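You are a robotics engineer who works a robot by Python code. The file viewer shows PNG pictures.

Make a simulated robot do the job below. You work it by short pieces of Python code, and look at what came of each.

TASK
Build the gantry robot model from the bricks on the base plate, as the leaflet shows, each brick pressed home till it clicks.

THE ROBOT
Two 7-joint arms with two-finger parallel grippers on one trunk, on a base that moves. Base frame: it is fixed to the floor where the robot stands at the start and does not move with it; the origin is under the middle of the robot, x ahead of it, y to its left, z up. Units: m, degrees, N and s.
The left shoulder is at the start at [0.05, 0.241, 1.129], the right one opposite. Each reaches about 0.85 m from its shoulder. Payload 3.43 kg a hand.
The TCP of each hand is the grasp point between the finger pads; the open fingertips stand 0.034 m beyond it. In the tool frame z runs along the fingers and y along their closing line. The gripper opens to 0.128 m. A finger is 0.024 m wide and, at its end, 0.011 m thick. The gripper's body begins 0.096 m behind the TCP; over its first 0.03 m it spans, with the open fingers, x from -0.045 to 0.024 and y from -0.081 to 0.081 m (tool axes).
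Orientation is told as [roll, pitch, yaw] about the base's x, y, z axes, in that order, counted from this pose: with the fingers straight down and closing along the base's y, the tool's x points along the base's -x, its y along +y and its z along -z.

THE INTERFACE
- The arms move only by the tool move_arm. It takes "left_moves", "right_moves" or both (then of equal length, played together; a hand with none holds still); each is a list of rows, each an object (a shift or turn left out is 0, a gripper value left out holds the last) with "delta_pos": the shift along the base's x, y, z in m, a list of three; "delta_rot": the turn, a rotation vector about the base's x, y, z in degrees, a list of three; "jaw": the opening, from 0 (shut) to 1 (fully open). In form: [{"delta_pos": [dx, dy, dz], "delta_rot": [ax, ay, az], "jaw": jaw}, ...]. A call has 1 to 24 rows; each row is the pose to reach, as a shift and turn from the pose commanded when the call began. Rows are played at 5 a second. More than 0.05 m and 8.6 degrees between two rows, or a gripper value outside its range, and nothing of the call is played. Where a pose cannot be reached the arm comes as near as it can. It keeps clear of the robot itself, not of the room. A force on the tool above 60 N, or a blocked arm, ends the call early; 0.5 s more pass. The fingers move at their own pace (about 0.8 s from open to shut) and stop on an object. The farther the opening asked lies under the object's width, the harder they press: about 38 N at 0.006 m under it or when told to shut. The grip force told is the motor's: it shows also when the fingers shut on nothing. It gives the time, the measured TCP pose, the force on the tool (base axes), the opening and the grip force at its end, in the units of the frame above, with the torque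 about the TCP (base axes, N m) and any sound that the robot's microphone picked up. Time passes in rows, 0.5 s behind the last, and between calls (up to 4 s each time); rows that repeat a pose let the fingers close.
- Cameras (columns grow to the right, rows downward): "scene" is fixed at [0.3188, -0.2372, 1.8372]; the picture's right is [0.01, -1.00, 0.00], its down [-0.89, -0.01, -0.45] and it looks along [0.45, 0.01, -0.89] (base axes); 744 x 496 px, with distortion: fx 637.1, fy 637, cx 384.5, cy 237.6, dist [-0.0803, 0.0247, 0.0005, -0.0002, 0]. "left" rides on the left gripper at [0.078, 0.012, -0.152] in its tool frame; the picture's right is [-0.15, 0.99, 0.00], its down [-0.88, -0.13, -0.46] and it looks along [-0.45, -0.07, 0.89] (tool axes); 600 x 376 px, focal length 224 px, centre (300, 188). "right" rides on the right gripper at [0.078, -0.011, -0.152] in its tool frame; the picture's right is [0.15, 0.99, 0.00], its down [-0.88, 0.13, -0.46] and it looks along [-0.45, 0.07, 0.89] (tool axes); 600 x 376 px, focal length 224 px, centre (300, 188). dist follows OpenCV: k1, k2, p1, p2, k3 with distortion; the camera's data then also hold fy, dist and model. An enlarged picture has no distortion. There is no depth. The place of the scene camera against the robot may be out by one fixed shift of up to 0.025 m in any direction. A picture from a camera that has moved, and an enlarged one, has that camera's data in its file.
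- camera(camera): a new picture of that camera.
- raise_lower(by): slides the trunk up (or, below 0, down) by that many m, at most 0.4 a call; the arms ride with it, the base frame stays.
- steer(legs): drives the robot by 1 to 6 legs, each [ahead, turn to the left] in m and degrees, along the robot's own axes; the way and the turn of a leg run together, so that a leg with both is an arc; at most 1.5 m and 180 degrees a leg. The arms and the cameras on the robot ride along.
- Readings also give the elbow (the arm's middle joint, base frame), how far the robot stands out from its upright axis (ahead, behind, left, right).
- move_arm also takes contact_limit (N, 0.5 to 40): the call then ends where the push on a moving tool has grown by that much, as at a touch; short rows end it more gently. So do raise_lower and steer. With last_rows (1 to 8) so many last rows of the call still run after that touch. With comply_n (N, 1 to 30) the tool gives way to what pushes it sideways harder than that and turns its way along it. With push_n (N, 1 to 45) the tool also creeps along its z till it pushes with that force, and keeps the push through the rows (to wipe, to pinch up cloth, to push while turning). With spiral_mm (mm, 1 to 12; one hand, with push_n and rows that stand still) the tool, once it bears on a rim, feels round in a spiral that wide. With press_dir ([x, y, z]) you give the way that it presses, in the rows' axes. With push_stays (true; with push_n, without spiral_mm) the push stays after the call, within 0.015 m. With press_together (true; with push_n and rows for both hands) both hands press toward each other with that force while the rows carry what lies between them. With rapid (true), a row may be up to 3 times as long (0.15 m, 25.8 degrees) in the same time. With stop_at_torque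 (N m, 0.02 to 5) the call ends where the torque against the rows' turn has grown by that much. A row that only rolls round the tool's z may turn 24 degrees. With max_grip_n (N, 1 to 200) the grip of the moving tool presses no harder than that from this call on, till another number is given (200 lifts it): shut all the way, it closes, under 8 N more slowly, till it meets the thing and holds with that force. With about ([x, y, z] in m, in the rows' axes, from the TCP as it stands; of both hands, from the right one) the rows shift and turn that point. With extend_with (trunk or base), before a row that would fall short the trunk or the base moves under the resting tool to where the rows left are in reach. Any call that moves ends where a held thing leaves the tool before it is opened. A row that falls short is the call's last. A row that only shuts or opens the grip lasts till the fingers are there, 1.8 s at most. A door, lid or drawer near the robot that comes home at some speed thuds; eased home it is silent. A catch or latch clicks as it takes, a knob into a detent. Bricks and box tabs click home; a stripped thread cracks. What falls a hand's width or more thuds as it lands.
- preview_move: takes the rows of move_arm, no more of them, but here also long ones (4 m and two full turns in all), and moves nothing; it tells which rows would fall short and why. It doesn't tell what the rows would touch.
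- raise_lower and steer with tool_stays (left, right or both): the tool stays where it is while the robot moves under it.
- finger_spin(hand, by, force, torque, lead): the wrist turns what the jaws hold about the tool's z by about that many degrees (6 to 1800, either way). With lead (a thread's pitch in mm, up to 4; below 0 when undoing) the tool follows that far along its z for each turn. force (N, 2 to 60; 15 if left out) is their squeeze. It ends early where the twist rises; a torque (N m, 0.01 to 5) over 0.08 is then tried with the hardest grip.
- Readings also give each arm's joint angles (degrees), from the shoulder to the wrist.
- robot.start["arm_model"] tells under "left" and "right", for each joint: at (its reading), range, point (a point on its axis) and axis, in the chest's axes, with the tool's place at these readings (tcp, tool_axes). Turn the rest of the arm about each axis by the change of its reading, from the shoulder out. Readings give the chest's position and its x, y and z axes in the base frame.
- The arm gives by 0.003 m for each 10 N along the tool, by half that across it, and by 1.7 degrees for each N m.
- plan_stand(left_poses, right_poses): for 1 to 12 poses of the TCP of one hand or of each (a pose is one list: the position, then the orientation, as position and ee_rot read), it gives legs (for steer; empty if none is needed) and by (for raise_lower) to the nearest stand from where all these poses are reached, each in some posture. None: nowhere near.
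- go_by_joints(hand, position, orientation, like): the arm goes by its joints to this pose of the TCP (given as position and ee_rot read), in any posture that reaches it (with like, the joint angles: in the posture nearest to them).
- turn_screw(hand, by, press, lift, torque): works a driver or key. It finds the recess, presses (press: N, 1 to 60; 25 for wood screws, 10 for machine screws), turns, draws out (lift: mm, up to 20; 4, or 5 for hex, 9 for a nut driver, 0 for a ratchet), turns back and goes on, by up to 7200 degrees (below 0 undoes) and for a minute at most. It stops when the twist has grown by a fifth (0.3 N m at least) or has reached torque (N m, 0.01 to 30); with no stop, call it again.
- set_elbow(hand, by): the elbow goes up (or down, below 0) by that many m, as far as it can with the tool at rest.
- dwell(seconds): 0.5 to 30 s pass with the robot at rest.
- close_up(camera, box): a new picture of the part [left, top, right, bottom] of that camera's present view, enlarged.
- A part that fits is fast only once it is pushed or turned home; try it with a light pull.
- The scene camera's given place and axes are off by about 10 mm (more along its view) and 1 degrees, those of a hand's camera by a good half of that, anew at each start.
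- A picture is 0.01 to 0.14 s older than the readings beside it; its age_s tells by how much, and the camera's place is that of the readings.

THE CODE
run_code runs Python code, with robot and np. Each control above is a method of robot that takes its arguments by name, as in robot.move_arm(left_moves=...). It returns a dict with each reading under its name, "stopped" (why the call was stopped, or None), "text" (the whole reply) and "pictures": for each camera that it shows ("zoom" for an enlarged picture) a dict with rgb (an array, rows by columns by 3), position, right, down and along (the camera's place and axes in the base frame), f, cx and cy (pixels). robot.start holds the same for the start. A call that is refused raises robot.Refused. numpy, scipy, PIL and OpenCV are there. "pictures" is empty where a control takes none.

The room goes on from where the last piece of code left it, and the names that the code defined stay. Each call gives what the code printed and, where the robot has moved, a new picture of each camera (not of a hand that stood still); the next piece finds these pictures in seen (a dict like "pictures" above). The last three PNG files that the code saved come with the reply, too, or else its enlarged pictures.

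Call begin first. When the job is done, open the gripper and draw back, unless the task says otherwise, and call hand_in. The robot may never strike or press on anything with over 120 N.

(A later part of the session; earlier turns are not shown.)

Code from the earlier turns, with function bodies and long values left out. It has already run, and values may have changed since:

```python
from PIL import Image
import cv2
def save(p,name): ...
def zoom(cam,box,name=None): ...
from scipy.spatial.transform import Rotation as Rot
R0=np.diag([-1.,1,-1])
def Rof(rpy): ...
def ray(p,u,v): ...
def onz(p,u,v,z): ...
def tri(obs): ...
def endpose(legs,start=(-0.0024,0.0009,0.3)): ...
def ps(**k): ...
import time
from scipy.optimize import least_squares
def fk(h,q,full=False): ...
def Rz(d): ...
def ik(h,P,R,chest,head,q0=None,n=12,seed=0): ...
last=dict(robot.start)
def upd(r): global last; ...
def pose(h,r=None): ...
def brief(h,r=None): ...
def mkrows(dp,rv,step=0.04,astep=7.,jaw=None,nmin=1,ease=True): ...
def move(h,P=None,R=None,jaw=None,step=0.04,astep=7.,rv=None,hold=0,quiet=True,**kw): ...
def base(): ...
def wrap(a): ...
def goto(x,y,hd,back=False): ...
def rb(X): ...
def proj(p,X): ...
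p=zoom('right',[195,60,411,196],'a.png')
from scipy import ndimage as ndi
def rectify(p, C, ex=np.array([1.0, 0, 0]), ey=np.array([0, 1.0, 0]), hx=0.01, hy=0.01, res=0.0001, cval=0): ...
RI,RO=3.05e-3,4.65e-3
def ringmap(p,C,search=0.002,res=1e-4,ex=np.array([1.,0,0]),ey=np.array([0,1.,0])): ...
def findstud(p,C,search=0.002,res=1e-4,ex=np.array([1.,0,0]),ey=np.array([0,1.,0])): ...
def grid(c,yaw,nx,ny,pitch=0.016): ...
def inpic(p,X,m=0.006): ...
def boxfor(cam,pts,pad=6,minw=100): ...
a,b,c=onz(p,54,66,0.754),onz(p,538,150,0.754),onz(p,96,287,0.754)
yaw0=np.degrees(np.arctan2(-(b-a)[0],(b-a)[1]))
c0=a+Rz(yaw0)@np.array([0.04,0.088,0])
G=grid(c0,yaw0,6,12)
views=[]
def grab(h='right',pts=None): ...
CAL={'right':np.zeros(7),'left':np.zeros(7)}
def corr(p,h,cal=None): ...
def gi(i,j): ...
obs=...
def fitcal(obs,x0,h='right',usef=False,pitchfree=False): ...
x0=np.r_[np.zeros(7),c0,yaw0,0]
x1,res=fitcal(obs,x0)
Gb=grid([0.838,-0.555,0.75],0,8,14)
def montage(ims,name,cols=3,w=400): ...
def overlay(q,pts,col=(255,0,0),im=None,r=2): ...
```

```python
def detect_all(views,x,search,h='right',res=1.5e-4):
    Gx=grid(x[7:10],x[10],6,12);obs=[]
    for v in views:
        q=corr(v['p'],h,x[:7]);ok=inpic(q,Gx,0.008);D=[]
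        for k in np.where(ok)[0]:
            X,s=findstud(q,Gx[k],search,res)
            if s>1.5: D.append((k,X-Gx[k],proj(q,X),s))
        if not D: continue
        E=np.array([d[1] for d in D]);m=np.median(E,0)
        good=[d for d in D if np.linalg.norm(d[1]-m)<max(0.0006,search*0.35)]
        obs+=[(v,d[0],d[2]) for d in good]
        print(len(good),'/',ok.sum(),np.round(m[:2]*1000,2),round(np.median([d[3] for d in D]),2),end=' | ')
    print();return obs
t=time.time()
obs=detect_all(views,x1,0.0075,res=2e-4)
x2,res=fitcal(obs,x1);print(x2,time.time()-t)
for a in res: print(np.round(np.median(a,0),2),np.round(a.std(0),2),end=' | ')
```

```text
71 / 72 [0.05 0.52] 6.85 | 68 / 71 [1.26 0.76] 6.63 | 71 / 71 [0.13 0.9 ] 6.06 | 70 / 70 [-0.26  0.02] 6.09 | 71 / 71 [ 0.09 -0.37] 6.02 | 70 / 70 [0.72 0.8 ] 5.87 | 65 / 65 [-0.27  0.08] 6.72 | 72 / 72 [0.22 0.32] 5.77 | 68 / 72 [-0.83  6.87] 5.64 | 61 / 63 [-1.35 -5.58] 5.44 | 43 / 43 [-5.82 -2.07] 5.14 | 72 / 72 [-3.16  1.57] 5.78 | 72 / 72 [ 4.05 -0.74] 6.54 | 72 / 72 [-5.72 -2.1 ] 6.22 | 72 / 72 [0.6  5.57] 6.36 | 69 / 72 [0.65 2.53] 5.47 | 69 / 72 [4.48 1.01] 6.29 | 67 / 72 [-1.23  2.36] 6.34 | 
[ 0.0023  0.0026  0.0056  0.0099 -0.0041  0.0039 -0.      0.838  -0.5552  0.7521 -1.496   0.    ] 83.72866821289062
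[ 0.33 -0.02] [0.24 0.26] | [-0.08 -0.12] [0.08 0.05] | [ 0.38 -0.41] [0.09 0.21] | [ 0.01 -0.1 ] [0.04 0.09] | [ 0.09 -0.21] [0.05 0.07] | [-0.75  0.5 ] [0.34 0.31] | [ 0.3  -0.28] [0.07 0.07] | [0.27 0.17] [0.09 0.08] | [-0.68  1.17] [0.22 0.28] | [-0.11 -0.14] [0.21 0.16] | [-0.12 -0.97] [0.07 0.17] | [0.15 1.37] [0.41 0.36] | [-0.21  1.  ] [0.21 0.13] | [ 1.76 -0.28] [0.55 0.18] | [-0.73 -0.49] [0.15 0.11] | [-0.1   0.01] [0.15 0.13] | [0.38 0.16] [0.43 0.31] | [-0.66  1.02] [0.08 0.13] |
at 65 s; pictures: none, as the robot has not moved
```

```python
def pnp(q,X,uv,P):
    # find small rigid motion (about point P, world axes) of the camera that fits
    def mk(x):
        D=Rot.from_rotvec(x[3:]).as_matrix();r=dict(q)
        r['position']=P+D@(q['position']-P)+x[:3]
        for k in('right','down','along'): r[k]=D@q[k]
        return r
    d=np.linalg.norm(X-q['position'],axis=1)
    f=lambda x:((proj(mk(x),X)-uv)*d[:,None]/q['f']*1000).ravel()
    r=least_squares(f,np.zeros(6),loss='soft_l1',f_scale=0.1,x_scale=1e-3)
    return r.x,np.sqrt(np.mean(r.fun**2)),mk(r.x)
def report(x,obs):
    Gx=grid(x[7:10],x[10],6,12,0.016+x[11]);out=[]
    for v in views:
        o=[(k,uv) for vv,k,uv in obs if vv is v]
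        if len(o)<8: continue
        q=corr(v['p'],'right',x[:7]);d,e,_=pnp(q,Gx[[a[0] for a in o]],np.array([a[1] for a in o]),v['P'])
        print(v['P'],'dpos mm',np.round(d[:3]*1000,2),'drot',np.round(np.degrees(d[3:]),2),'rms',round(e,3),'age',v['p']['age_s']);out.append(d)
    return np.array(out)
D=report(x2,obs);print(D[:,:3].std(0)*1000,np.degrees(D[:,3:].std(0)))
x3,res=fitcal(obs,x2,usef=True,pitchfree=True);print(x3,x3[11]*1000)
```

```text
[ 0.8522 -0.5535  0.8395] dpos mm [-0.61  0.37  0.46] drot [-0.05 -0.3  -0.06] rms 0.212 age 0.038
[ 0.8498 -0.5553  0.8107] dpos mm [-0.21  0.17 -0.26] drot [-0.21 -0.14  0.01] rms 0.021 age 0.037
[ 0.8294 -0.5803  0.8195] dpos mm [-0.18  0.71  0.32] drot [-0.1  -0.12  0.09] rms 0.032 age 0.045
[ 0.83   -0.5887  0.8297] dpos mm [-0.1   0.4   0.19] drot [-0.2  -0.07 -0.01] rms 0.033 age 0.021
[ 0.8314 -0.5825  0.8992] dpos mm [ 0.16  0.96 -0.06] drot [-0.29  0.03  0.02] rms 0.026 age 0.027
[ 0.7989 -0.5781  0.8316] dpos mm [-0.46  0.52  1.47] drot [-0.2   0.19  0.07] rms 0.168 age 0.038
[ 0.8006 -0.5559  0.8295] dpos mm [ 0.64 -0.25  0.28] drot [0.01 0.24 0.02] rms 0.023 age 0.016
[ 0.829  -0.5787  0.8509] dpos mm [ 0.39  0.09 -0.2 ] drot [-0.14  0.05  0.05] rms 0.035 age 0.032
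[ 0.7602 -0.6005  0.8591] dpos mm [-0.36 -0.43  0.31] drot [-0.24  0.04 -0.11] rms 0.167 age 0.039
[ 0.9008 -0.5989  0.8597] dpos mm [-0.02  0.42 -0.44] drot [-0.19  0.09  0.  ] rms 0.177 age 0.03
[ 0.8379 -0.6302  0.8401] dpos mm [-0.01  1.05 -0.26] drot [-0.26  0.16 -0.04] rms 0.052 age 0.02
[ 0.8415 -0.6006  0.8387] dpos mm [ 0.9  -0.45 -0.87] drot [-0.09 -0.3  -0.02] rms 0.216 age 0.031
[ 0.8705 -0.4911  0.8613] dpos mm [ 0.53 -0.33 -0.2 ] drot [ 0.03 -0.26 -0.07] rms 0.019 age 0.042
[ 0.8699 -0.6297  0.8602] dpos mm [-0.91  1.57  0.3 ] drot [-0.01 -0.25  0.06] rms 0.381 age 0.017
[ 0.8009 -0.5538  0.8802] dpos mm [-0.99 -0.78  0.36] drot [-0.01 -0.17  0.04] rms 0.013 age 0.024
[ 0.7994 -0.5563  0.8293] dpos mm [-0.67  0.09  0.36] drot [-0.14 -0.21 -0.03] rms 0.027 age 0.031
[ 0.851  -0.5192  0.8405] dpos mm [-0.13  0.14  0.62] drot [ 0.09 -0.12 -0.15] rms 0.312 age 0.04
[ 0.8392 -0.5551  0.8093] dpos mm [ 0.75 -0.47  0.4 ] drot [-0.01 -0.22 -0.15] rms 0.021 age 0.047
[0.539  0.5972 0.4901] [0.1089 0.169  0.0687]
[ 0.0022  0.0025  0.0059  0.0092 -0.0039  0.004  -0.0033  0.838  -0.5552  0.7521 -1.4989  0.    ] 0.02238274135061918
at 65 s; pictures: none, as the robot has not moved
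```

```python
def refine(q,Gx,P,search=0.0015,res=1.5e-4,thr=3.0,maxn=None):
    ok=np.where(inpic(q,Gx,0.006))[0]
    if maxn and len(ok)>maxn: ok=ok[np.linspace(0,len(ok)-1,maxn).astype(int)]
    ks=[];uv=[]
    for k in ok:
        X,s=findstud(q,Gx[k],search,res)
        if s>thr: ks.append(k);uv.append(proj(q,X))
    ks=np.array(ks);uv=np.array(uv)
    for it in range(3):
        d,e,q2=pnp(q,Gx[ks],uv,P)
        er=np.linalg.norm(proj(q2,Gx[ks])-uv,axis=1)*np.linalg.norm(Gx[ks]-q2['position'],axis=1)/q2['f']*1000
        g=er<max(0.15,2.5*np.median(er));ks=ks[g];uv=uv[g]
    return q2,ks,uv,e
Gx=grid(x2[7:10],x2[10],6,12);obs2=[]
t=time.time()
for v,d in zip(views,D):
    o=[(k,uv) for vv,k,uv in obs if vv is v]
    q=corr(v['p'],'right',x2[:7]);_,_,q=pnp(q,Gx[[a[0] for a in o]],np.array([a[1] for a in o]),v['P'])
    q2,ks,uv,e=refine(q,Gx,v['P'],thr=1.8);v['ks']=ks;v['uv']=uv;v['q2']=q2;print(len(ks),round(e,3),end=' | ')
print(time.time()-t)
def fitall(x0,usef=False):
    n=len(views)
    def f(x):
        Gx=grid(x[7:10],x[10],6,12,0.016+x[11]);out=[]
        for i,v in enumerate(views):
            q=corr(v['p'],'right',x[:7]);e=x[12+6*i:18+6*i];Dm=Rot.from_rotvec(e[3:]).as_matrix()
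            q['position']=v['P']+Dm@(q['position']-v['P'])+e[:3]
            for k in('right','down','along'): q[k]=Dm@q[k]
            X=Gx[v['ks']];d=np.linalg.norm(X-q['position'],axis=1)
            out+=[((proj(q,X)-v['uv'])*d[:,None]/q['f']/5e-5).ravel(),e[:3]/5e-4,e[3:]/np.radians(0.07)]
        return np.r_[np.concatenate(out),x[:3]/0.006,x[3:6]/0.01,x[6]/(0.01 if usef else 1e-6),x[11]/1e-8]
    r=least_squares(f,np.r_[x0,np.zeros(6*n)],x_scale='jac')
    sd=np.sqrt(np.diag(np.linalg.inv(r.jac.T@r.jac)))
    return r.x,sd,r.cost
for uf in (True,False):
    x4,sd,cost=fitall(x2,uf);print(cost,np.round(x4[:12],5),np.round(sd[:12],5))
E=x4[12:].reshape(-1,6);print(np.c_[np.round(E[:,:3]*1000,2),np.round(np.degrees(E[:,3:]),2)])
```

```text
69 0.019 | 68 0.022 | 23 0.019 | 23 0.015 | 23 0.023 | 18 0.02 | 65 0.026 | 7 0.014 | 1 0.0 | 2 0.0 | Traceback (most recent call last):
  File "code28", line 20, in <module>
    q2,ks,uv,e=refine(q,Gx,v['P'],thr=1.8);v['ks']=ks;v['uv']=uv;v['q2']=q2;print(len(ks),round(e,3),end=' | ')
               ~~~~~~^^^^^^^^^^^^^^^^^^^^^
  File "code28", line 11, in refine
    d,e,q2=pnp(q,Gx[ks],uv,P)
                 ~~^^^^
IndexError: arrays used as indices must be of integer (or boolean) type
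at 65 s; pictures: none, as the robot has not moved
```

```python
def ringmap(p,C,search=0.002,res=1e-4,ex=np.array([1.,0,0]),ey=np.array([0,1.,0])):
    h=search+RO+0.0008
    im=rectify(p,C,ex,ey,h,h,res).astype(np.float32)
    g=np.sqrt(im+4)
    sg=max(1.0,0.6*np.linalg.norm(np.array(C)-p['position'])/p['f']/res)
    g=cv2.GaussianBlur(g,(0,0),sg)
    gx=cv2.Sobel(g,cv2.CV_32F,0,1,ksize=3)/8;gy=cv2.Sobel(g,cv2.CV_32F,1,0,ksize=3)/8
    a=(gx*gx).sum(-1);b=(gx*gy).sum(-1);d=(gy*gy).sum(-1)
    n=im.shape[0]//2;s=int(round(search/res));acc=np.zeros((2*s+1,2*s+1),np.float32);bg=0
    for th in np.arange(24)*np.pi/24:
        c,sn=float(np.cos(th)),float(np.sin(th))
        r2=np.maximum(a*c*c+2*b*c*sn+d*sn*sn,0);t2=np.maximum(a+d-r2,0)
        e=np.sqrt(np.maximum(np.sqrt(r2)-0.7*np.sqrt(t2),0)).astype(np.float32);bg+=e.mean()/24
        for rr in (RI,RO,-RI,-RO):
            acc+=cv2.getRectSubPix(e,(2*s+1,2*s+1),(float(n+sn*rr/res),float(n+c*rr/res)))
    return acc/96/(bg+1e-6),s
def findstud(p,C,search=0.002,res=1e-4,ex=np.array([1.,0,0]),ey=np.array([0,1.,0])):
    acc,s=ringmap(p,C,search,res,ex,ey)
    i,j=np.unravel_index(acc.argmax(),acc.shape)
    edge=i in(0,2*s) or j in (0,2*s)
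    di=dj=0
    if not edge:
        di=0.5*(acc[i-1,j]-acc[i+1,j])/(acc[i-1,j]-2*acc[i,j]+acc[i+1,j]-1e-9);dj=0.5*(acc[i,j-1]-acc[i,j+1])/(acc[i,j-1]-2*acc[i,j]+acc[i,j+1]-1e-9)
    X=np.array(C)-(i+di-s)*res*ex-(j+dj-s)*res*ey
    return X,(0 if edge else float(acc.max()))
t=time.time()
for v,d in zip(views,D):
    o=[(k,uv) for vv,k,uv in obs if vv is v]
    q=corr(v['p'],'right',x2[:7]);_,_,q=pnp(q,Gx[[a[0] for a in o]],np.array([a[1] for a in o]),v['P'])
    q2,ks,uv,e=refine(q,Gx,v['P'],thr=3);v['ks']=ks;v['uv']=uv;v['q2']=q2;print(len(ks),round(e,3),round(findstud(q2,Gx[ks[5]])[1],1),end=' | ')
print(time.time()-t)
def fitall(x0,usef=False):
    n=len(views)
    def f(x):
        Gx=grid(x[7:10],x[10],6,12,0.016+x[11]);out=[]
        for i,v in enumerate(views):
            q=corr(v['p'],'right',x[:7]);e=x[12+6*i:18+6*i];Dm=Rot.from_rotvec(e[3:]).as_matrix()
            q['position']=v['P']+Dm@(q['position']-v['P'])+e[:3]
            for k in('right','down','along'): q[k]=Dm@q[k]
            X=Gx[v['ks']];d=np.linalg.norm(X-q['position'],axis=1)
            out+=[((proj(q,X)-v['uv'])*d[:,None]/q['f']/5e-5).ravel(),e[:3]/5e-4,e[3:]/np.radians(0.07)]
        return np.r_[np.concatenate(out),x[:3]/0.006,x[3:6]/0.01,x[6]/(0.01 if usef else 1e-6),x[11]/1e-8]
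    r=least_squares(f,np.r_[x0,np.zeros(6*n)],x_scale='jac')
    sd=np.sqrt(np.diag(np.linalg.inv(r.jac.T@r.jac)))
    return r.x,sd,r.cost
for uf in (True,False):
    x4,sd,cost=fitall(x2,uf);print(cost,np.round(x4[:12]*1000,2),np.round(sd[:12]*1000,2))
E=x4[12:].reshape(-1,6);print(np.c_[np.round(E[:,:3]*1000,2),np.round(np.degrees(E[:,3:]),2)])
```

```text
69 0.02 6.0 | 67 0.021 5.9 | 70 0.031 5.0 | 68 0.03 4.8 | 71 0.03 4.7 | 63 0.033 4.5 | 64 0.027 5.2 | 72 0.036 4.6 | 67 0.032 4.8 | 61 0.038 4.3 | 41 0.045 4.5 | 70 0.037 4.5 | 72 0.021 5.5 | 70 0.032 4.7 | 72 0.013 5.7 | 67 0.021 5.3 | 65 0.026 5.4 | 66 0.023 5.8 | 6.648535251617432
451.1481343680066 [    2.36     2.36     4.15     5.91    -3.92     2.02     0.74   837.94  -555.22   753.22 -1385.9     -0.  ] [  0.19   0.49   0.82   0.32   0.96   1.66   0.29   0.15   0.16   0.94 107.69   0.  ]
454.3204506549781 [    2.37     2.43     4.25     6.04    -3.99     2.09     0.     837.94  -555.23   753.28 -1391.      -0.  ] [  0.19   0.49   0.82   0.31   0.96   1.66   0.     0.15   0.16   0.94 107.65   0.  ]
[[-0.38  0.27  0.26 -0.05 -0.04 -0.05]
 [-0.11 -0.05 -0.43 -0.08  0.03  0.02]
 [-0.14  0.44  0.16  0.08 -0.04  0.09]
 [-0.12  0.11  0.02  0.03 -0.07  0.  ]
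 [ 0.1   0.68 -0.23 -0.07  0.02  0.03]
 [-0.66  0.18  1.31  0.01  0.01  0.08]
 [ 0.4  -0.29  0.09 -0.01  0.02  0.03]
 [ 0.32 -0.17 -0.39  0.06  0.02  0.06]
 [-0.35 -0.88  0.13  0.    0.03 -0.1 ]
 [-0.06  0.19 -0.54  0.07  0.06  0.  ]
 [-0.05  0.33 -0.28 -0.03  0.06 -0.03]
 [ 1.02 -0.64 -1.05  0.05 -0.18 -0.01]
 [ 0.59 -0.4  -0.38  0.03 -0.04 -0.06]
 [-0.57  1.5   0.13 -0.01 -0.01  0.07]
 [-0.8  -0.96  0.2  -0.01  0.05  0.04]
 [-0.01 -0.17  0.35 -0.06  0.02 -0.  ]
 [-0.12  0.43  0.45  0.08  0.06 -0.07]
 [ 0.93 -0.59  0.22 -0.01 -0.   -0.13]]
at 65 s; pictures: none, as the robot has not moved
```

```python
CAL['right']=x4[:7].copy()
BP=dict(c=x4[7:10].copy(),yaw=x4[10])
GP=grid(BP['c'],BP['yaw'],6,12)
def look(pts,h='right',pad=6,minw=100):
    box=boxfor2(h,pts,pad,minw);r=robot.close_up(camera=h,box=box);return corr(r['pictures']['zoom'],h)
def cam(h='right'):
    return corr(robot.camera(camera=h)['pictures'][h],h)
def boxfor2(h,pts,pad=6,minw=100,p=None):
    p=p or cam(h);H,W=p['rgb'].shape[:2]
    uv=proj(p,np.atleast_2d(pts));lo=uv.min(0)-pad;hi=uv.max(0)+pad;c=(lo+hi)/2
    w=max(hi[0]-lo[0],(hi[1]-lo[1])*W/H,minw);w=min(w,W);hh=w*H/W
    l=np.clip(c[0]-w/2,0,W-w);t=np.clip(c[1]-hh/2,0,H-hh)
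    return [int(round(l)),int(round(t)),int(round(l+w)),int(round(t+hh))]
qa=look([[0.815,-0.38,0.76]],minw=70);save(qa,'a.png')
qb=look([[0.728,-0.38,0.76]],minw=130);save(qb,'b.png')
qc=look([[0.80,-0.64,0.75]],minw=50);save(qc,'c.png')
```

```text
at 65 s; pictures: a.png, b.png, c.png
```

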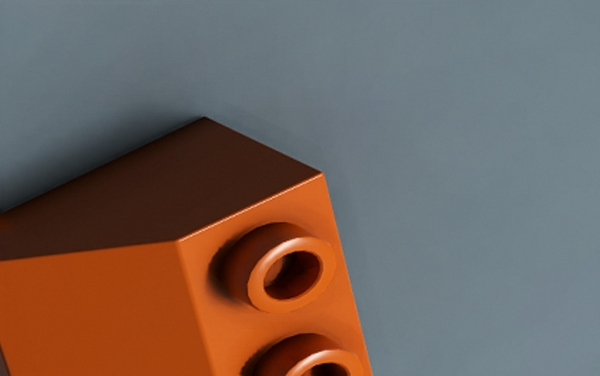

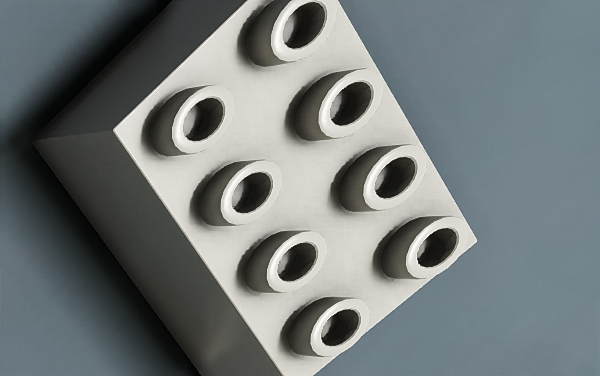

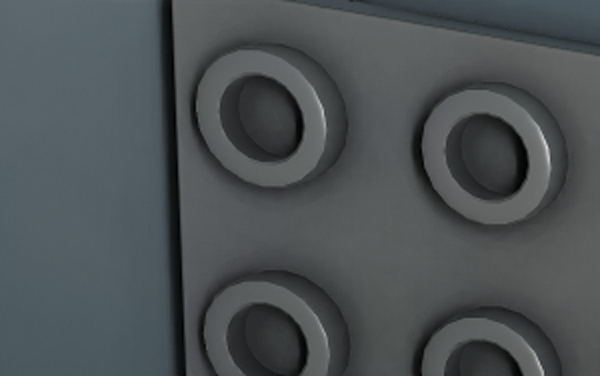

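```python
def studs_local(kind):
    if kind=='slope': return np.array([[-0.008,-0.008,0],[-0.008,0.008,0]])  # slope falls toward +x
    nx,ny=kind;return grid([0,0,0],0,nx,ny)
def fitgrid(q,L,uv,c,yaw,zfree=True):
    def f(x):
        X=np.array([x[0],x[1],x[2] if zfree else c[2]])+L@Rz(x[3]).T
        return np.r_[((proj(q,X)-uv)*np.linalg.norm(X-q['position'],axis=1)[:,None]/q['f']*1000).ravel(),(x[2]-c[2])*1]
    r=least_squares(f,np.r_[c,yaw],x_scale=[1e-3]*3+[1],loss='soft_l1',f_scale=0.1)
    return r.x[:3],r.x[3],np.sqrt(np.mean(r.fun[:-1]**2))
def locate(q,kind,c,search=0.015,yaws=None,zfree=True,res=2.5e-4):
    L=studs_local(kind);c=np.array(c,float);ext=np.abs(np.linalg.norm(L,axis=1)).max()
    acc,s=ringmap(q,c,search+ext+0.001,res);n=int(search/res);best=(-1,)
    acc=ndi.gaussian_filter(acc,1.0)
    if yaws is None: yaws=np.arange(-180,180,1.5) if kind=='slope' else (np.arange(-45,45,1.5) if kind[0]==kind[1] else np.arange(-90,90,0.75))
    for yw in yaws:
        T=0
        for l in L@Rz(yw).T: T=T+cv2.getRectSubPix(acc,(2*n+1,2*n+1),(float(s-l[1]/res),float(s-l[0]/res)))
        i,j=np.unravel_index(T.argmax(),T.shape)
        if T[i,j]>best[0]: best=(T[i,j],yw,c-np.array([(i-n)*res,(j-n)*res,0]))
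    _,yaw,cc=best
    for it,sr in enumerate((0.0018,0.0008)):
        X=cc+L@Rz(yaw).T;F=[findstud(q,x,sr,1e-4) for x in X];g=[k for k,f_ in enumerate(F) if f_[1]>2.2]
        if len(g)<2: return dict(c=cc,yaw=yaw,rms=9,n=len(g),sc=[round(f_[1],1) for f_ in F],kind=kind)
        uv=proj(q,np.array([F[k][0] for k in g]))
        cc,yaw,e=fitgrid(q,L[g],uv,cc,yaw,zfree and len(g)>=3)
    return dict(c=cc,yaw=yaw,rms=round(e,3),n=len(g),sc=[round(f_[1],1) for f_ in F],kind=kind)
print(onz(qb,203,118,0.766),onz(qb,440,244,0.766))
qb=look([[0.728,-0.375,0.76]],minw=180);save(qb,'b.png')
w24=locate(qb,(2,4),[0.735,-0.375,0.766]);print(w24)
```

```text
[ 0.7226 -0.4101  0.766 ] [ 0.7336 -0.3606  0.766 ]
{'c': array([ 0.7285, -0.3855,  0.7662]), 'yaw': np.float64(-31.352749297882827), 'rms': np.float64(0.023), 'n': 8, 'sc': [4.9, 4.8, 4.9, 5.1, 5.0, 5.1, 5.1, 5.1], 'kind': (2, 4)}
at 65 s; pictures: b.png
```

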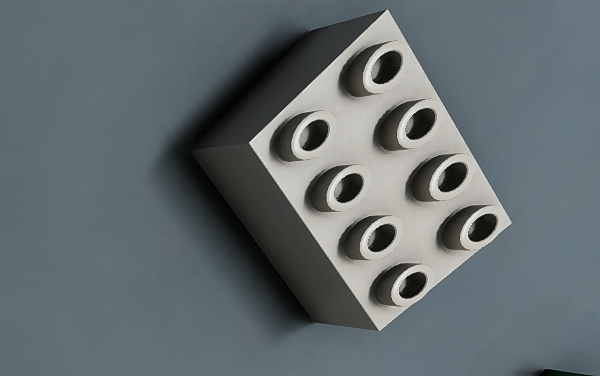

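```python
def cornerz(q,b,uv,hx,hy):
    o,d=ray(q,*uv);best=None
    for sx in(-1,1):
        for sy in(-1,1):
            C=b['c']+Rz(b['yaw'])@np.array([sx*hx,sy*hy,0]);t=(C[:2]-o[:2])@d[:2]/(d[:2]@d[:2]);X=o+t*d
            e=np.linalg.norm(X[:2]-C[:2])+0.05*abs(X[2]-b['c'][2]+0.01)
            if best is None or e<best[0]: best=(e,X[2]-b['c'][2],np.linalg.norm(X[:2]-C[:2]))
    return round(best[1]*1000,2),round(best[2]*1000,2)
for uv in [(249,143),(387,10),(512,223),(380,331),(192,151),(310,33),(313,323)]: print(uv,cornerz(qb,w24,uv,0.0159,0.0319))
q,ks,uv,e=refine(look(GP),GP,pose('right')[0]);print(len(ks),e,q['position']-cam()['position'])
v=views[15];Image.fromarray(cv2.resize(v['p']['rgb'][40:140,20:220],None,fx=5,fy=5,interpolation=cv2.INTER_CUBIC)).save('a.png')
```

```text
(249, 143) (np.float64(-3.61), np.float64(0.07))
(387, 10) (np.float64(-4.3), np.float64(0.49))
(512, 223) (np.float64(-4.45), np.float64(0.04))
(380, 331) (np.float64(-4.11), np.float64(0.35))
(192, 151) (np.float64(-21.71), np.float64(0.19))
(310, 33) (np.float64(-23.42), np.float64(0.83))
(313, 323) (np.float64(-23.66), np.float64(0.14))
67 0.018991941257111657 [ 0.001  -0.0003  0.0002]
at 65 s; pictures: a.png
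```

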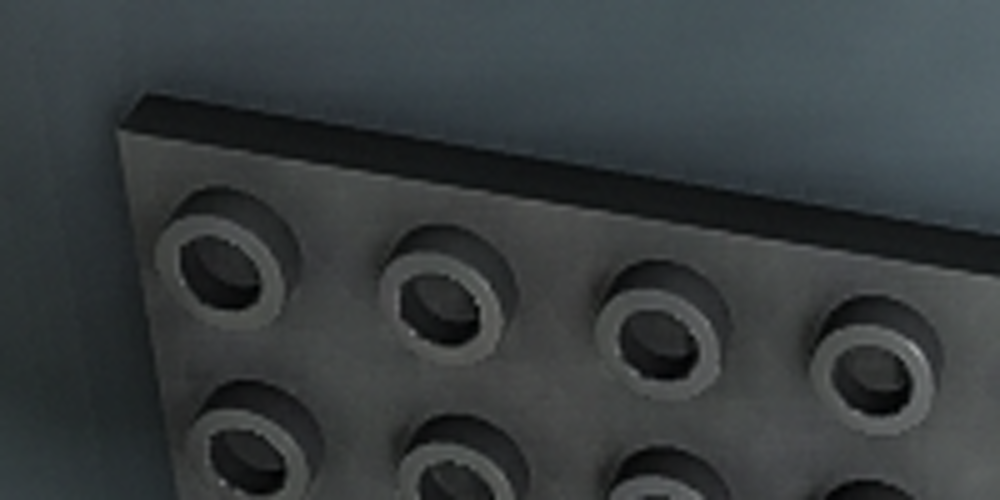

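```python
TZ=0.7425
move('right',P=[0.72,-0.56,0.82],R=[0,0,0],jaw=0.25,quiet=False)
move('right',P=[0.72,-0.56,0.785],R=[0,0,0],hold=2,quiet=False)
def rel(h,dp=(0,0,0),rv=(0,0,0),n=1,jaw=None,hold=0,**kw):
    rows=[]
    for f in list(np.arange(1,n+1)/n)+[1]*hold:
        row={'delta_pos':[float(a*f) for a in dp],'delta_rot':[float(a*f) for a in rv]}
        if jaw is not None: row['jaw']=float(jaw)
        rows.append(row)
    return upd(robot.move_arm(**{h+'_moves':rows},**kw))
r=rel('right',[0,0,-0.014],n=20,contact_limit=3);brief('right')
P,R=pose('right')
qa=look([P+[0,0,-0.03]],minw=130);save(qa,'a.png')
r=upd(robot.dwell(seconds=1));brief('right')
```

```text
right P [ 0.7171 -0.5599  0.819 ] rot [-0.2 -0.3  0.2] F [-0.6 -0.8 -0.4] T [-0.05  0.    0.01] op 0.032 g 0.1 q [ -48.   47.   59.  117. -114.  104. -129.] stop None ["right joints allow a turn about the tool's z of: [300.0, -40.0]"]
right P [ 0.7209 -0.559   0.7868] rot [-0.2  0.   0.2] F [0.  0.  0.6] T [-0.01 -0.03  0.02] op 0.032 g 0.0 q [ -48.   47.   54.  114. -116.   99. -130.] stop None ["right joints allow a turn about the tool's z of: [310.0, -40.0]"]
right P [ 0.7216 -0.5595  0.7751] rot [-0.2  0.   0.1] F [-0.4  0.7 -1. ] T [-0.03 -0.04  0.  ] op 0.032 g 0.1 q [ -48.   46.   53.  114. -117.   97. -130.] stop stopped in row 19 (right hand): the force on the tool changed by as much as was asked; the commanded pose now lies on the row's line, as far along as the tool got ["right joints allow a turn about the tool's z of: [310.0, -40.0]", "stopped in row 19 (right hand): the force on the tool changed by as much as was asked; the commanded pose now lies on the row's line, as far along as the tool got"]
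right P [ 0.7216 -0.5589  0.7744] rot [-0.2 -0.1  0.2] F [0.1 0.7 0.7] T [0.   0.03 0.03] op 0.032 g 0.0 q [ -48.   46.   52.  114. -117.   97. -130.] stop None []
at 72 s; pictures: scene, right, a.png
```

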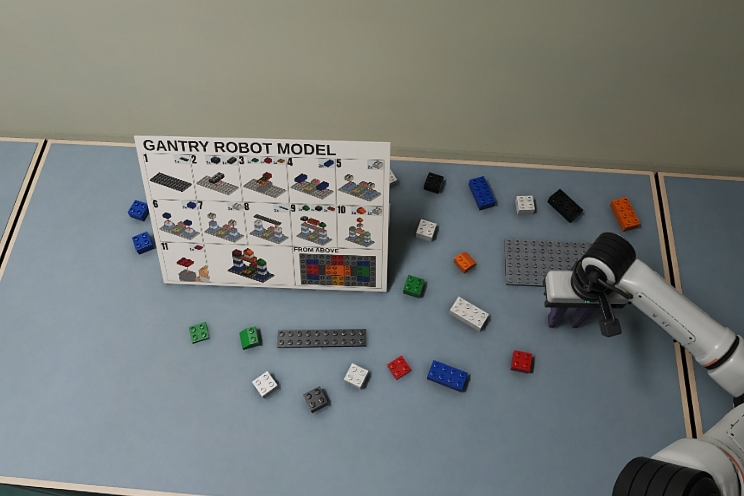

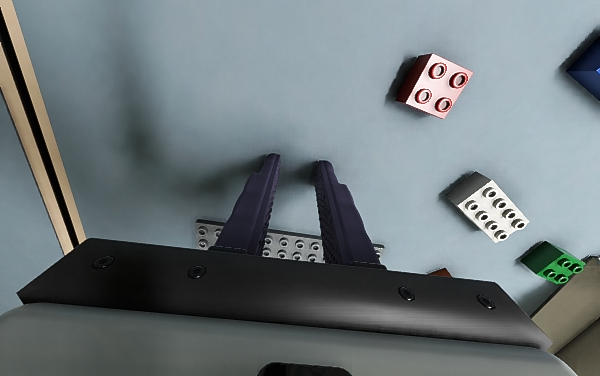

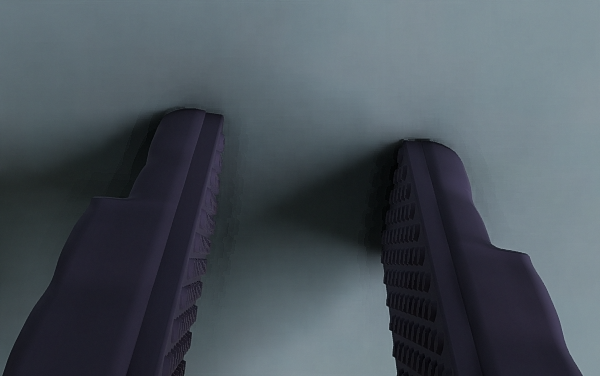

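```python
for uv in [(223,115),(400,141)]: X=onz(qa,*uv,TZ);print(X,R.T@(X-P))
def tcp_from_cam(q,h):
    # TCP pose that belongs to a (corrected) camera pose
    A=np.stack([q['right'],q['down'],q['along']],1);Rt=A@CAMR[h].T
    return q['position']-Rt@CAMT[h],Rt
CAMR={};CAMT={}
As=[];Ts=[]
for v in views:
    q=corr(v['p'],'right');As.append(v['R'].T@np.stack([q['right'],q['down'],q['along']],1));Ts.append(v['R'].T@(q['position']-v['P']))
CAMR['right']=Rot.from_matrix(np.array(As)).mean().as_matrix();CAMT['right']=np.mean(Ts,0);print(CAMT,np.std(Ts,0))
for k in range(3):
    q=look([[0.64,-0.473,0.766]],minw=110);b=locate(q,(2,2),[0.64,-0.473,0.7662]);print(b['c'],b['yaw'],b['rms'],'tcp z true',pose('right')[0][2]+TZ+0.0237-b['c'][2])
    r=upd(robot.dwell(seconds=1));brief('right')
    if k<2: rel('right',[0,0,-0.001],n=2,hold=2)
rel('right',[0,0,0.03],n=3);brief('right')
```

```text
[ 0.71   -0.5753  0.7425] [ 0.0116 -0.0157  0.0327]
[ 0.7102 -0.5419  0.7425] [0.0113 0.0177 0.0325]
{'right': array([ 0.074 , -0.0085, -0.1498])} [0.001  0.0007 0.0007]
[ 0.6421 -0.475   0.7671] -11.54967636861255 0.002 tcp z true 0.7734884524990225
right P [ 0.7216 -0.559   0.7744] rot [-0.2  0.   0.2] F [ 0.1 -0.7  0.5] T [0.   0.01 0.04] op 0.032 g 0.1 q [ -48.   46.   52.  114. -117.   97. -130.] stop None []
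[ 0.6425 -0.4747  0.7658] -11.449617720669302 0.001 tcp z true 0.7767418867658609
right P [ 0.7216 -0.5602  0.7763] rot [-0.2  0.   0.2] F [ 0.4 -0.3  0.4] T [ 0.02 -0.03 -0.02] op 0.032 g 0.0 q [ -48.   46.   53.  114. -117.   97. -130.] stop None []
[ 0.6424 -0.4747  0.7658] -11.442915864896362 0.003 tcp z true 0.7766199469958054
right P [ 0.7216 -0.5603  0.7762] rot [-0.1  0.   0.2] F [-0.6 -0.3  2.1] T [0.05 0.   0.03] op 0.032 g 0.0 q [ -48.   46.   53.  114. -117.   97. -130.] stop None []
right P [ 0.7233 -0.5603  0.8058] rot [-0.1 -0.1  0.1] F [-0.2 -0.3  0.4] T [-0.02  0.01  0.02] op 0.032 g 0.0 q [ -48.   47.   57.  115. -114.  102. -130.] stop None ["right joints allow a turn about the tool's z of: [310.0, -40.0]"]
at 79 s; pictures: scene, right, 139_zoom.png, 143_zoom.png, 147_zoom.png
```

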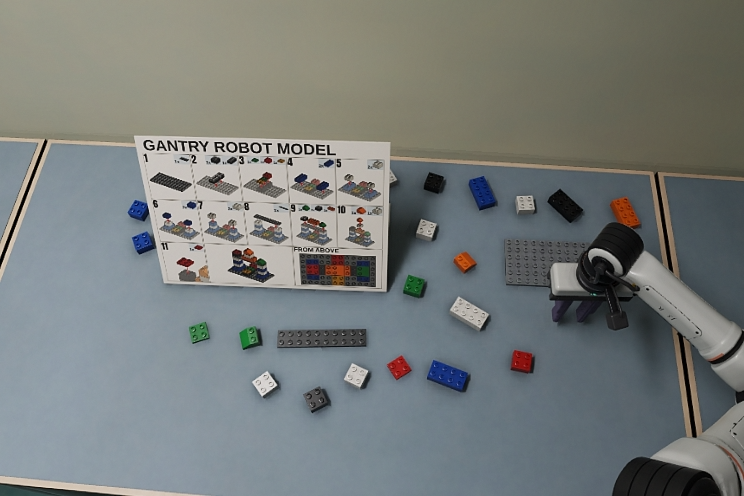

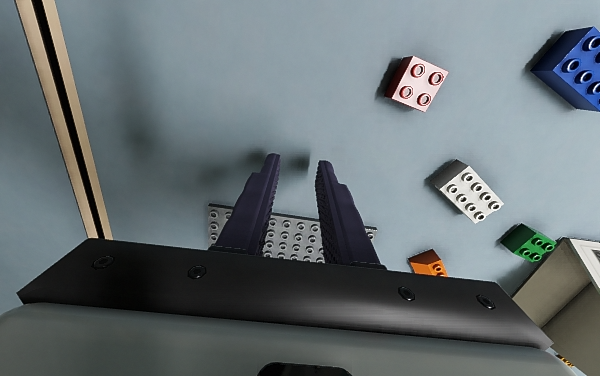

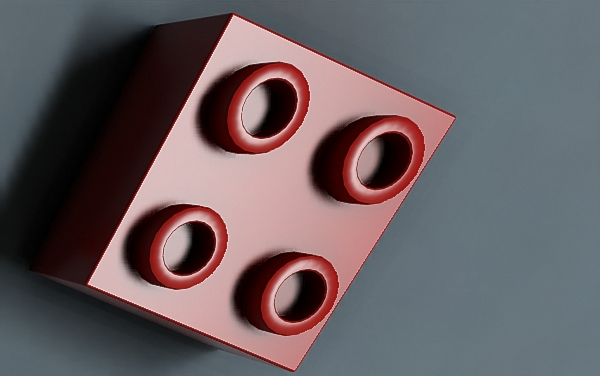

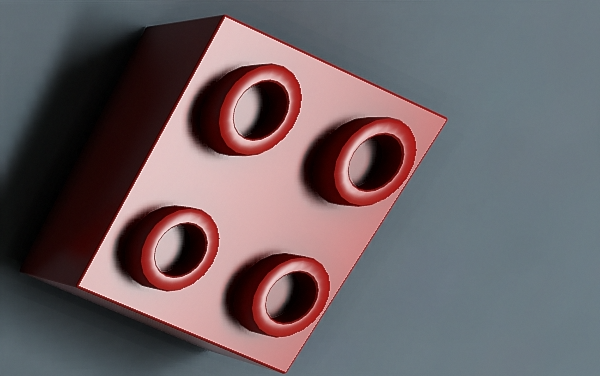

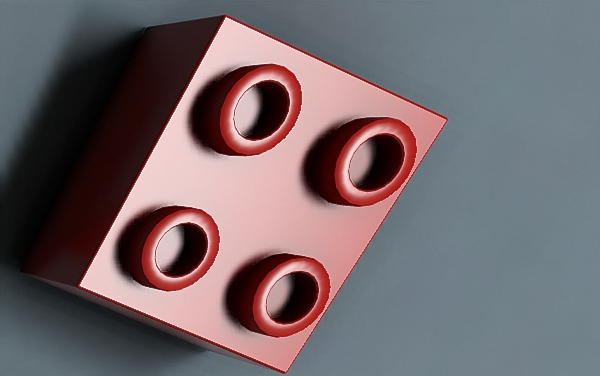

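```python
def test():
    r=robot.close_up(camera='right',box=[370,50,470,113]);q=corr(r['pictures']['zoom'],'right')
    b=locate(q,(2,2),[0.642,-0.475,0.7662],search=0.004,yaws=[-11.5]);Pc,Rc=tcp_from_cam(q,'right')
    print('read',r.get('right_position'),'last',last['right_position'],'cam',Pc,'brick',b['c'],'rel',(Pc-b['c'])*1000,r.get('clock'))
test();test()
r=upd(robot.dwell(seconds=1));test()
for dz in [-0.001,-0.001,-0.002,-0.005,0.005,0.001]:
    rel('right',[0,0,dz],n=2,hold=1);print(dz);test()
for dx in [0.001,0.0005,-0.0005,-0.001]:
    rel('right',[dx,dx,0],n=2,hold=1);print('xy',dx);test()
```

```text
read None last [0.7233, -0.5603, 0.8058] cam [ 0.7229 -0.5602  0.8055] brick [ 0.6426 -0.4754  0.7663] rel [ 80.2537 -84.8508  39.2493] None
read None last [0.7233, -0.5603, 0.8058] cam [ 0.7229 -0.5602  0.8055] brick [ 0.6426 -0.4754  0.7663] rel [ 80.2541 -84.852   39.2511] None
read None last [0.7233, -0.5603, 0.8055] cam [ 0.7229 -0.5603  0.8051] brick [ 0.6426 -0.4754  0.7662] rel [ 80.3196 -84.9078  38.9393] None
-0.001
read None last [0.7201, -0.559, 0.8041] cam [ 0.7226 -0.5598  0.8031] brick [ 0.6431 -0.4751  0.7656] rel [ 79.489  -84.7144  37.5735] None
-0.001
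read None last [0.7227, -0.56, 0.8037] cam [ 0.7224 -0.5609  0.802 ] brick [ 0.6422 -0.4761  0.7654] rel [ 80.2472 -84.7906  36.5693] None
-0.002
read None last [0.7222, -0.5592, 0.8004] cam [ 0.7223 -0.5607  0.802 ] brick [ 0.6418 -0.4762  0.7669] rel [ 80.4065 -84.5415  35.046 ] None
-0.005
read None last [0.724, -0.5606, 0.7961] cam [ 0.7209 -0.5596  0.795 ] brick [ 0.6403 -0.4751  0.7656] rel [ 80.6503 -84.4766  29.4794] None
0.005
read None last [0.7228, -0.5594, 0.8006] cam [ 0.7227 -0.5599  0.8003] brick [ 0.6422 -0.4754  0.7659] rel [ 80.4581 -84.4998  34.3817] None
0.001
read None last [0.7222, -0.5591, 0.8012] cam [ 0.7226 -0.5599  0.8021] brick [ 0.6427 -0.4755  0.7668] rel [ 79.8966 -84.4628  35.3346] None
xy 0.001
read None last [0.7234, -0.5585, 0.8008] cam [ 0.7236 -0.5594  0.8021] brick [ 0.6427 -0.4762  0.7666] rel [ 80.9329 -83.2504  35.5508] None
xy 0.0005
read None last [0.7234, -0.5586, 0.8009] cam [ 0.7237 -0.5595  0.8021] brick [ 0.6427 -0.4762  0.7665] rel [ 80.9749 -83.2983  35.5993] None
xy -0.0005
read None last [0.7235, -0.5597, 0.8025] cam [ 0.7231 -0.559   0.803 ] brick [ 0.6423 -0.4754  0.767 ] rel [ 80.7754 -83.5361  36.0145] None
xy -0.001
read None last [0.7225, -0.5603, 0.8015] cam [ 0.7223 -0.5609  0.8016] brick [ 0.6423 -0.4758  0.7652] rel [ 80.0341 -85.0385  36.4282] None
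at 87 s; pictures: scene, 170_zoom.png, 172_zoom.png, 174_zoom.png
```

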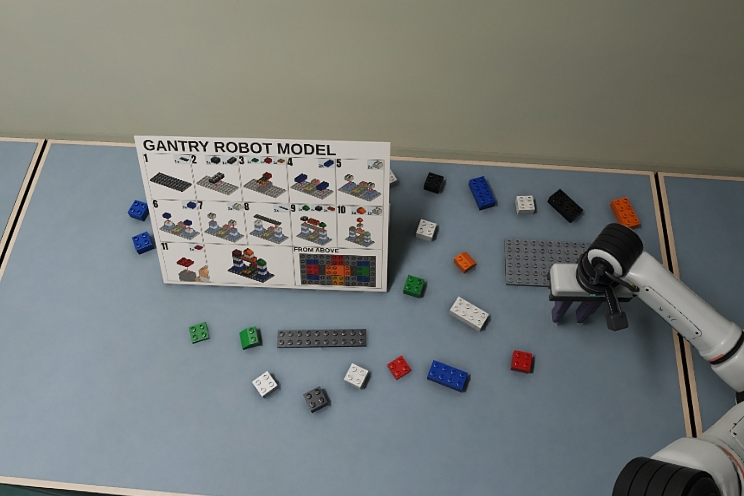

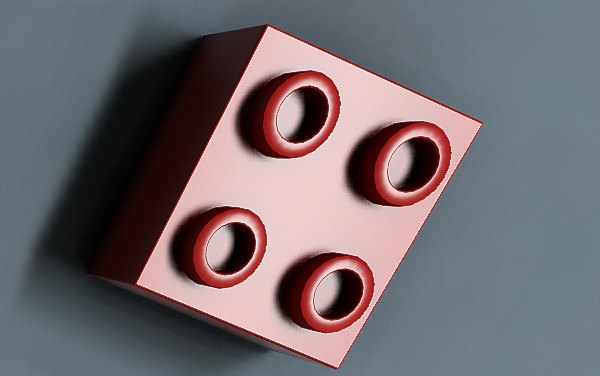

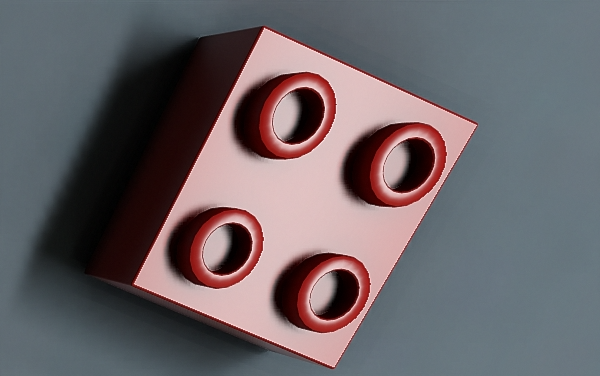

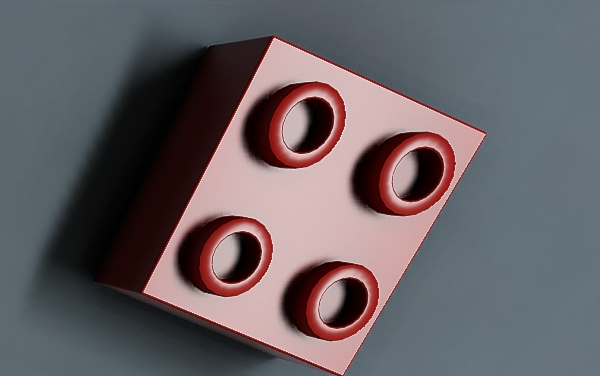

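```python
H='right'
for uv in [(223,115),(400,141)]:
    Pc,Rc=tcp_from_cam(qa,H);o,d=ray(qa,*uv);o=Rc.T@(o-Pc);d=Rc.T@d;print(o+d*(0.034-o[2])/d[2])
TIP=0.034
def yawof(R): M=R@R0;return np.degrees(np.arctan2(M[1,0],M[0,0]))
def unwrap_yaw(h,ya):
    # the equivalent yaw inside the wrist's range in the usual posture
    lo=-315 if h=='right' else -40
    return (ya-lo)%360+lo
def goto_pose(h,P,yaw,pitch=0,roll=0,**kw):
    # shift and turn, going round the way the wrist allows
    P0,Rc=pose(h);Rt=Rof([roll,pitch,yaw]);y0=unwrap_yaw(h,yawof(Rc));dy=unwrap_yaw(h,yaw)-y0
    if abs(dy)>150:
        Rm=Rz(dy/2)@Rc;k=dict(kw);k['quiet']=True;k['hold']=0
        r=move(h,P=(P0+np.array(P))/2,R=Rm,**k)
    return move(h,P=P,R=Rt,**kw)
def studz(kind_h): return TZ+kind_h+0.0045
def see(kind,c,hgt,search=0.015,yaws=None,h='right',name=None):
    c=np.array([c[0],c[1],studz(hgt)]);ext=np.linalg.norm(studs_local(kind),axis=1).max()+0.012+search*0.6
    pts=np.array([c+[ext*np.cos(a),ext*np.sin(a),0] for a in np.arange(8)*np.pi/4])
    q=look(pts,h,pad=2,minw=100);b=locate(q,kind,c,search,yaws);b['q']=q;b['h']=hgt
    if name: Image.fromarray(overlay(q,b['c']+studs_local(kind)@Rz(b['yaw']).T)).save(name)
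    print(kind,'c',b['c'],'yaw',round(b['yaw'],2),'rms',b['rms'],b['sc']);return b
BH,PH=0.0192,0.0064
goto_pose(H,[0.80,-0.58,0.86],0,jaw=0.6)
goto_pose(H,[0.94,-0.59,0.84],0,hold=1,quiet=False)
b_k24=see((4,2),[0.957,-0.588],BH,name='a.png')
b_wA=see((2,2),[0.958,-0.507],BH,name='b.png')
b_o24=see((4,2),[0.939,-0.705],BH,name='c.png')
```

```text
[ 0.0113 -0.0169  0.034 ]
[0.0111 0.0165 0.034 ]
right P [ 0.9404 -0.5915  0.8398] rot [-0.1  0.   0.3] F [ 0.8 -0.5 -0.9] T [-0.01  0.    0.01] op 0.0769 g 0.0 q [ -40.   88.   29.   49.  -84.   82. -160.] stop None ["right joints allow a turn about the tool's z of: [330.0, -10.0]"]
(4, 2) c [ 0.9634 -0.5859  0.7658] yaw 40.88 rms 0.025 [4.1, 4.6, 4.3, 4.4, 4.5, 4.1, 4.0, 4.2]
(2, 2) c [ 0.9623 -0.5057  0.7672] yaw 3.97 rms 0.012 [5.1, 4.9, 1.1, 2.4]
(4, 2) c [ 0.9474 -0.7043  0.7659] yaw 16.2 rms 0.023 [4.2, 4.8, 3.9, 4.9, 4.1, 4.8, 3.7, 4.3]
at 90 s; pictures: scene, right, a.png, b.png, c.png
```

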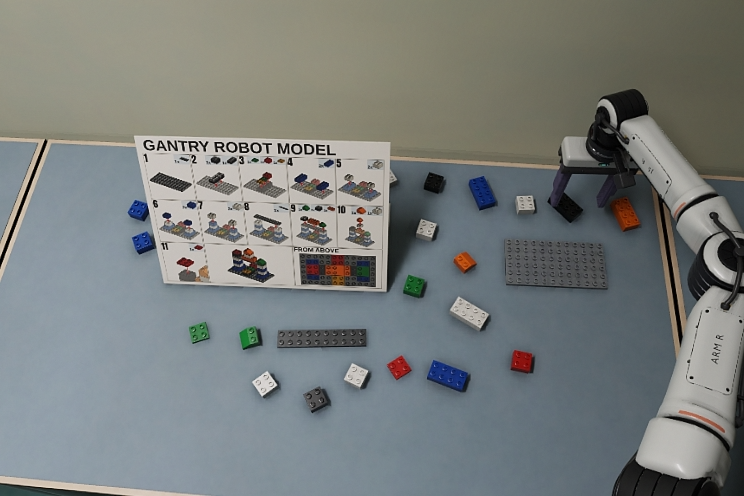

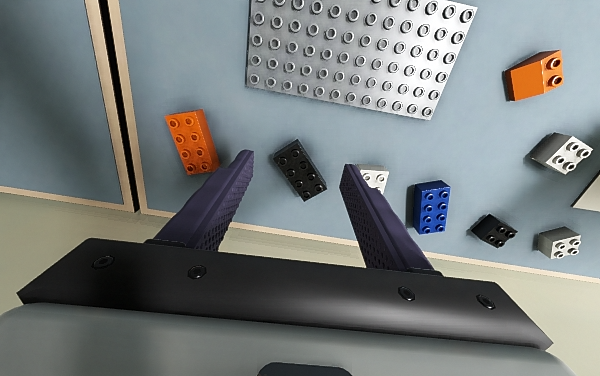

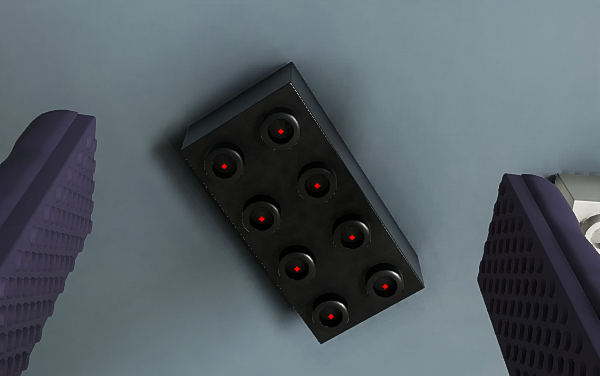

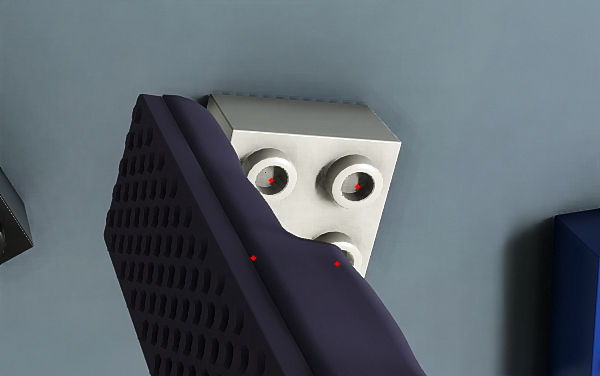

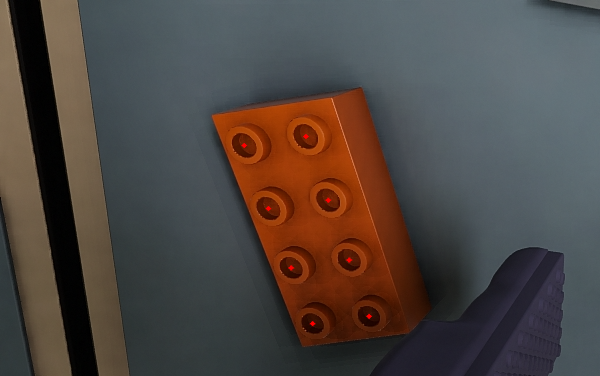

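```python
goto_pose(H,[0.85,-0.60,0.93],-45)
r=upd(robot.steer(legs=[[0.05,0.0]]));print(r['stopped'],base())
r=upd(robot.raise_lower(by=-0.05));print(r['stopped'],last['chest position']);brief(H);brief('left')
pl=zoom('left',[330,20,530,260],'a.png')
```

```text
None [ 0.1595 -0.4274 62.4   ]
None [0.1591, -0.4289, 1.0809]
right P [ 0.8752 -0.5546  0.8801] rot [  0.2  -0.5 -45. ] F [0.1 0.3 1.4] T [-0.02  0.   -0.01] op 0.0769 g 0.0 q [ -44.   68.   72.   84. -110.  112. -102.] stop None []
left P [0.204  0.015  1.0282] rot [   0.   -20.3 -120.2] F [-0.1  0.4  1. ] T [ 0.02 -0.01 -0.01] op 0.128 g 0.0 q [ 123.   30. -109.   83.  -47.  106.   49.] stop None []
at 94 s; pictures: scene, right, left, a.png
```

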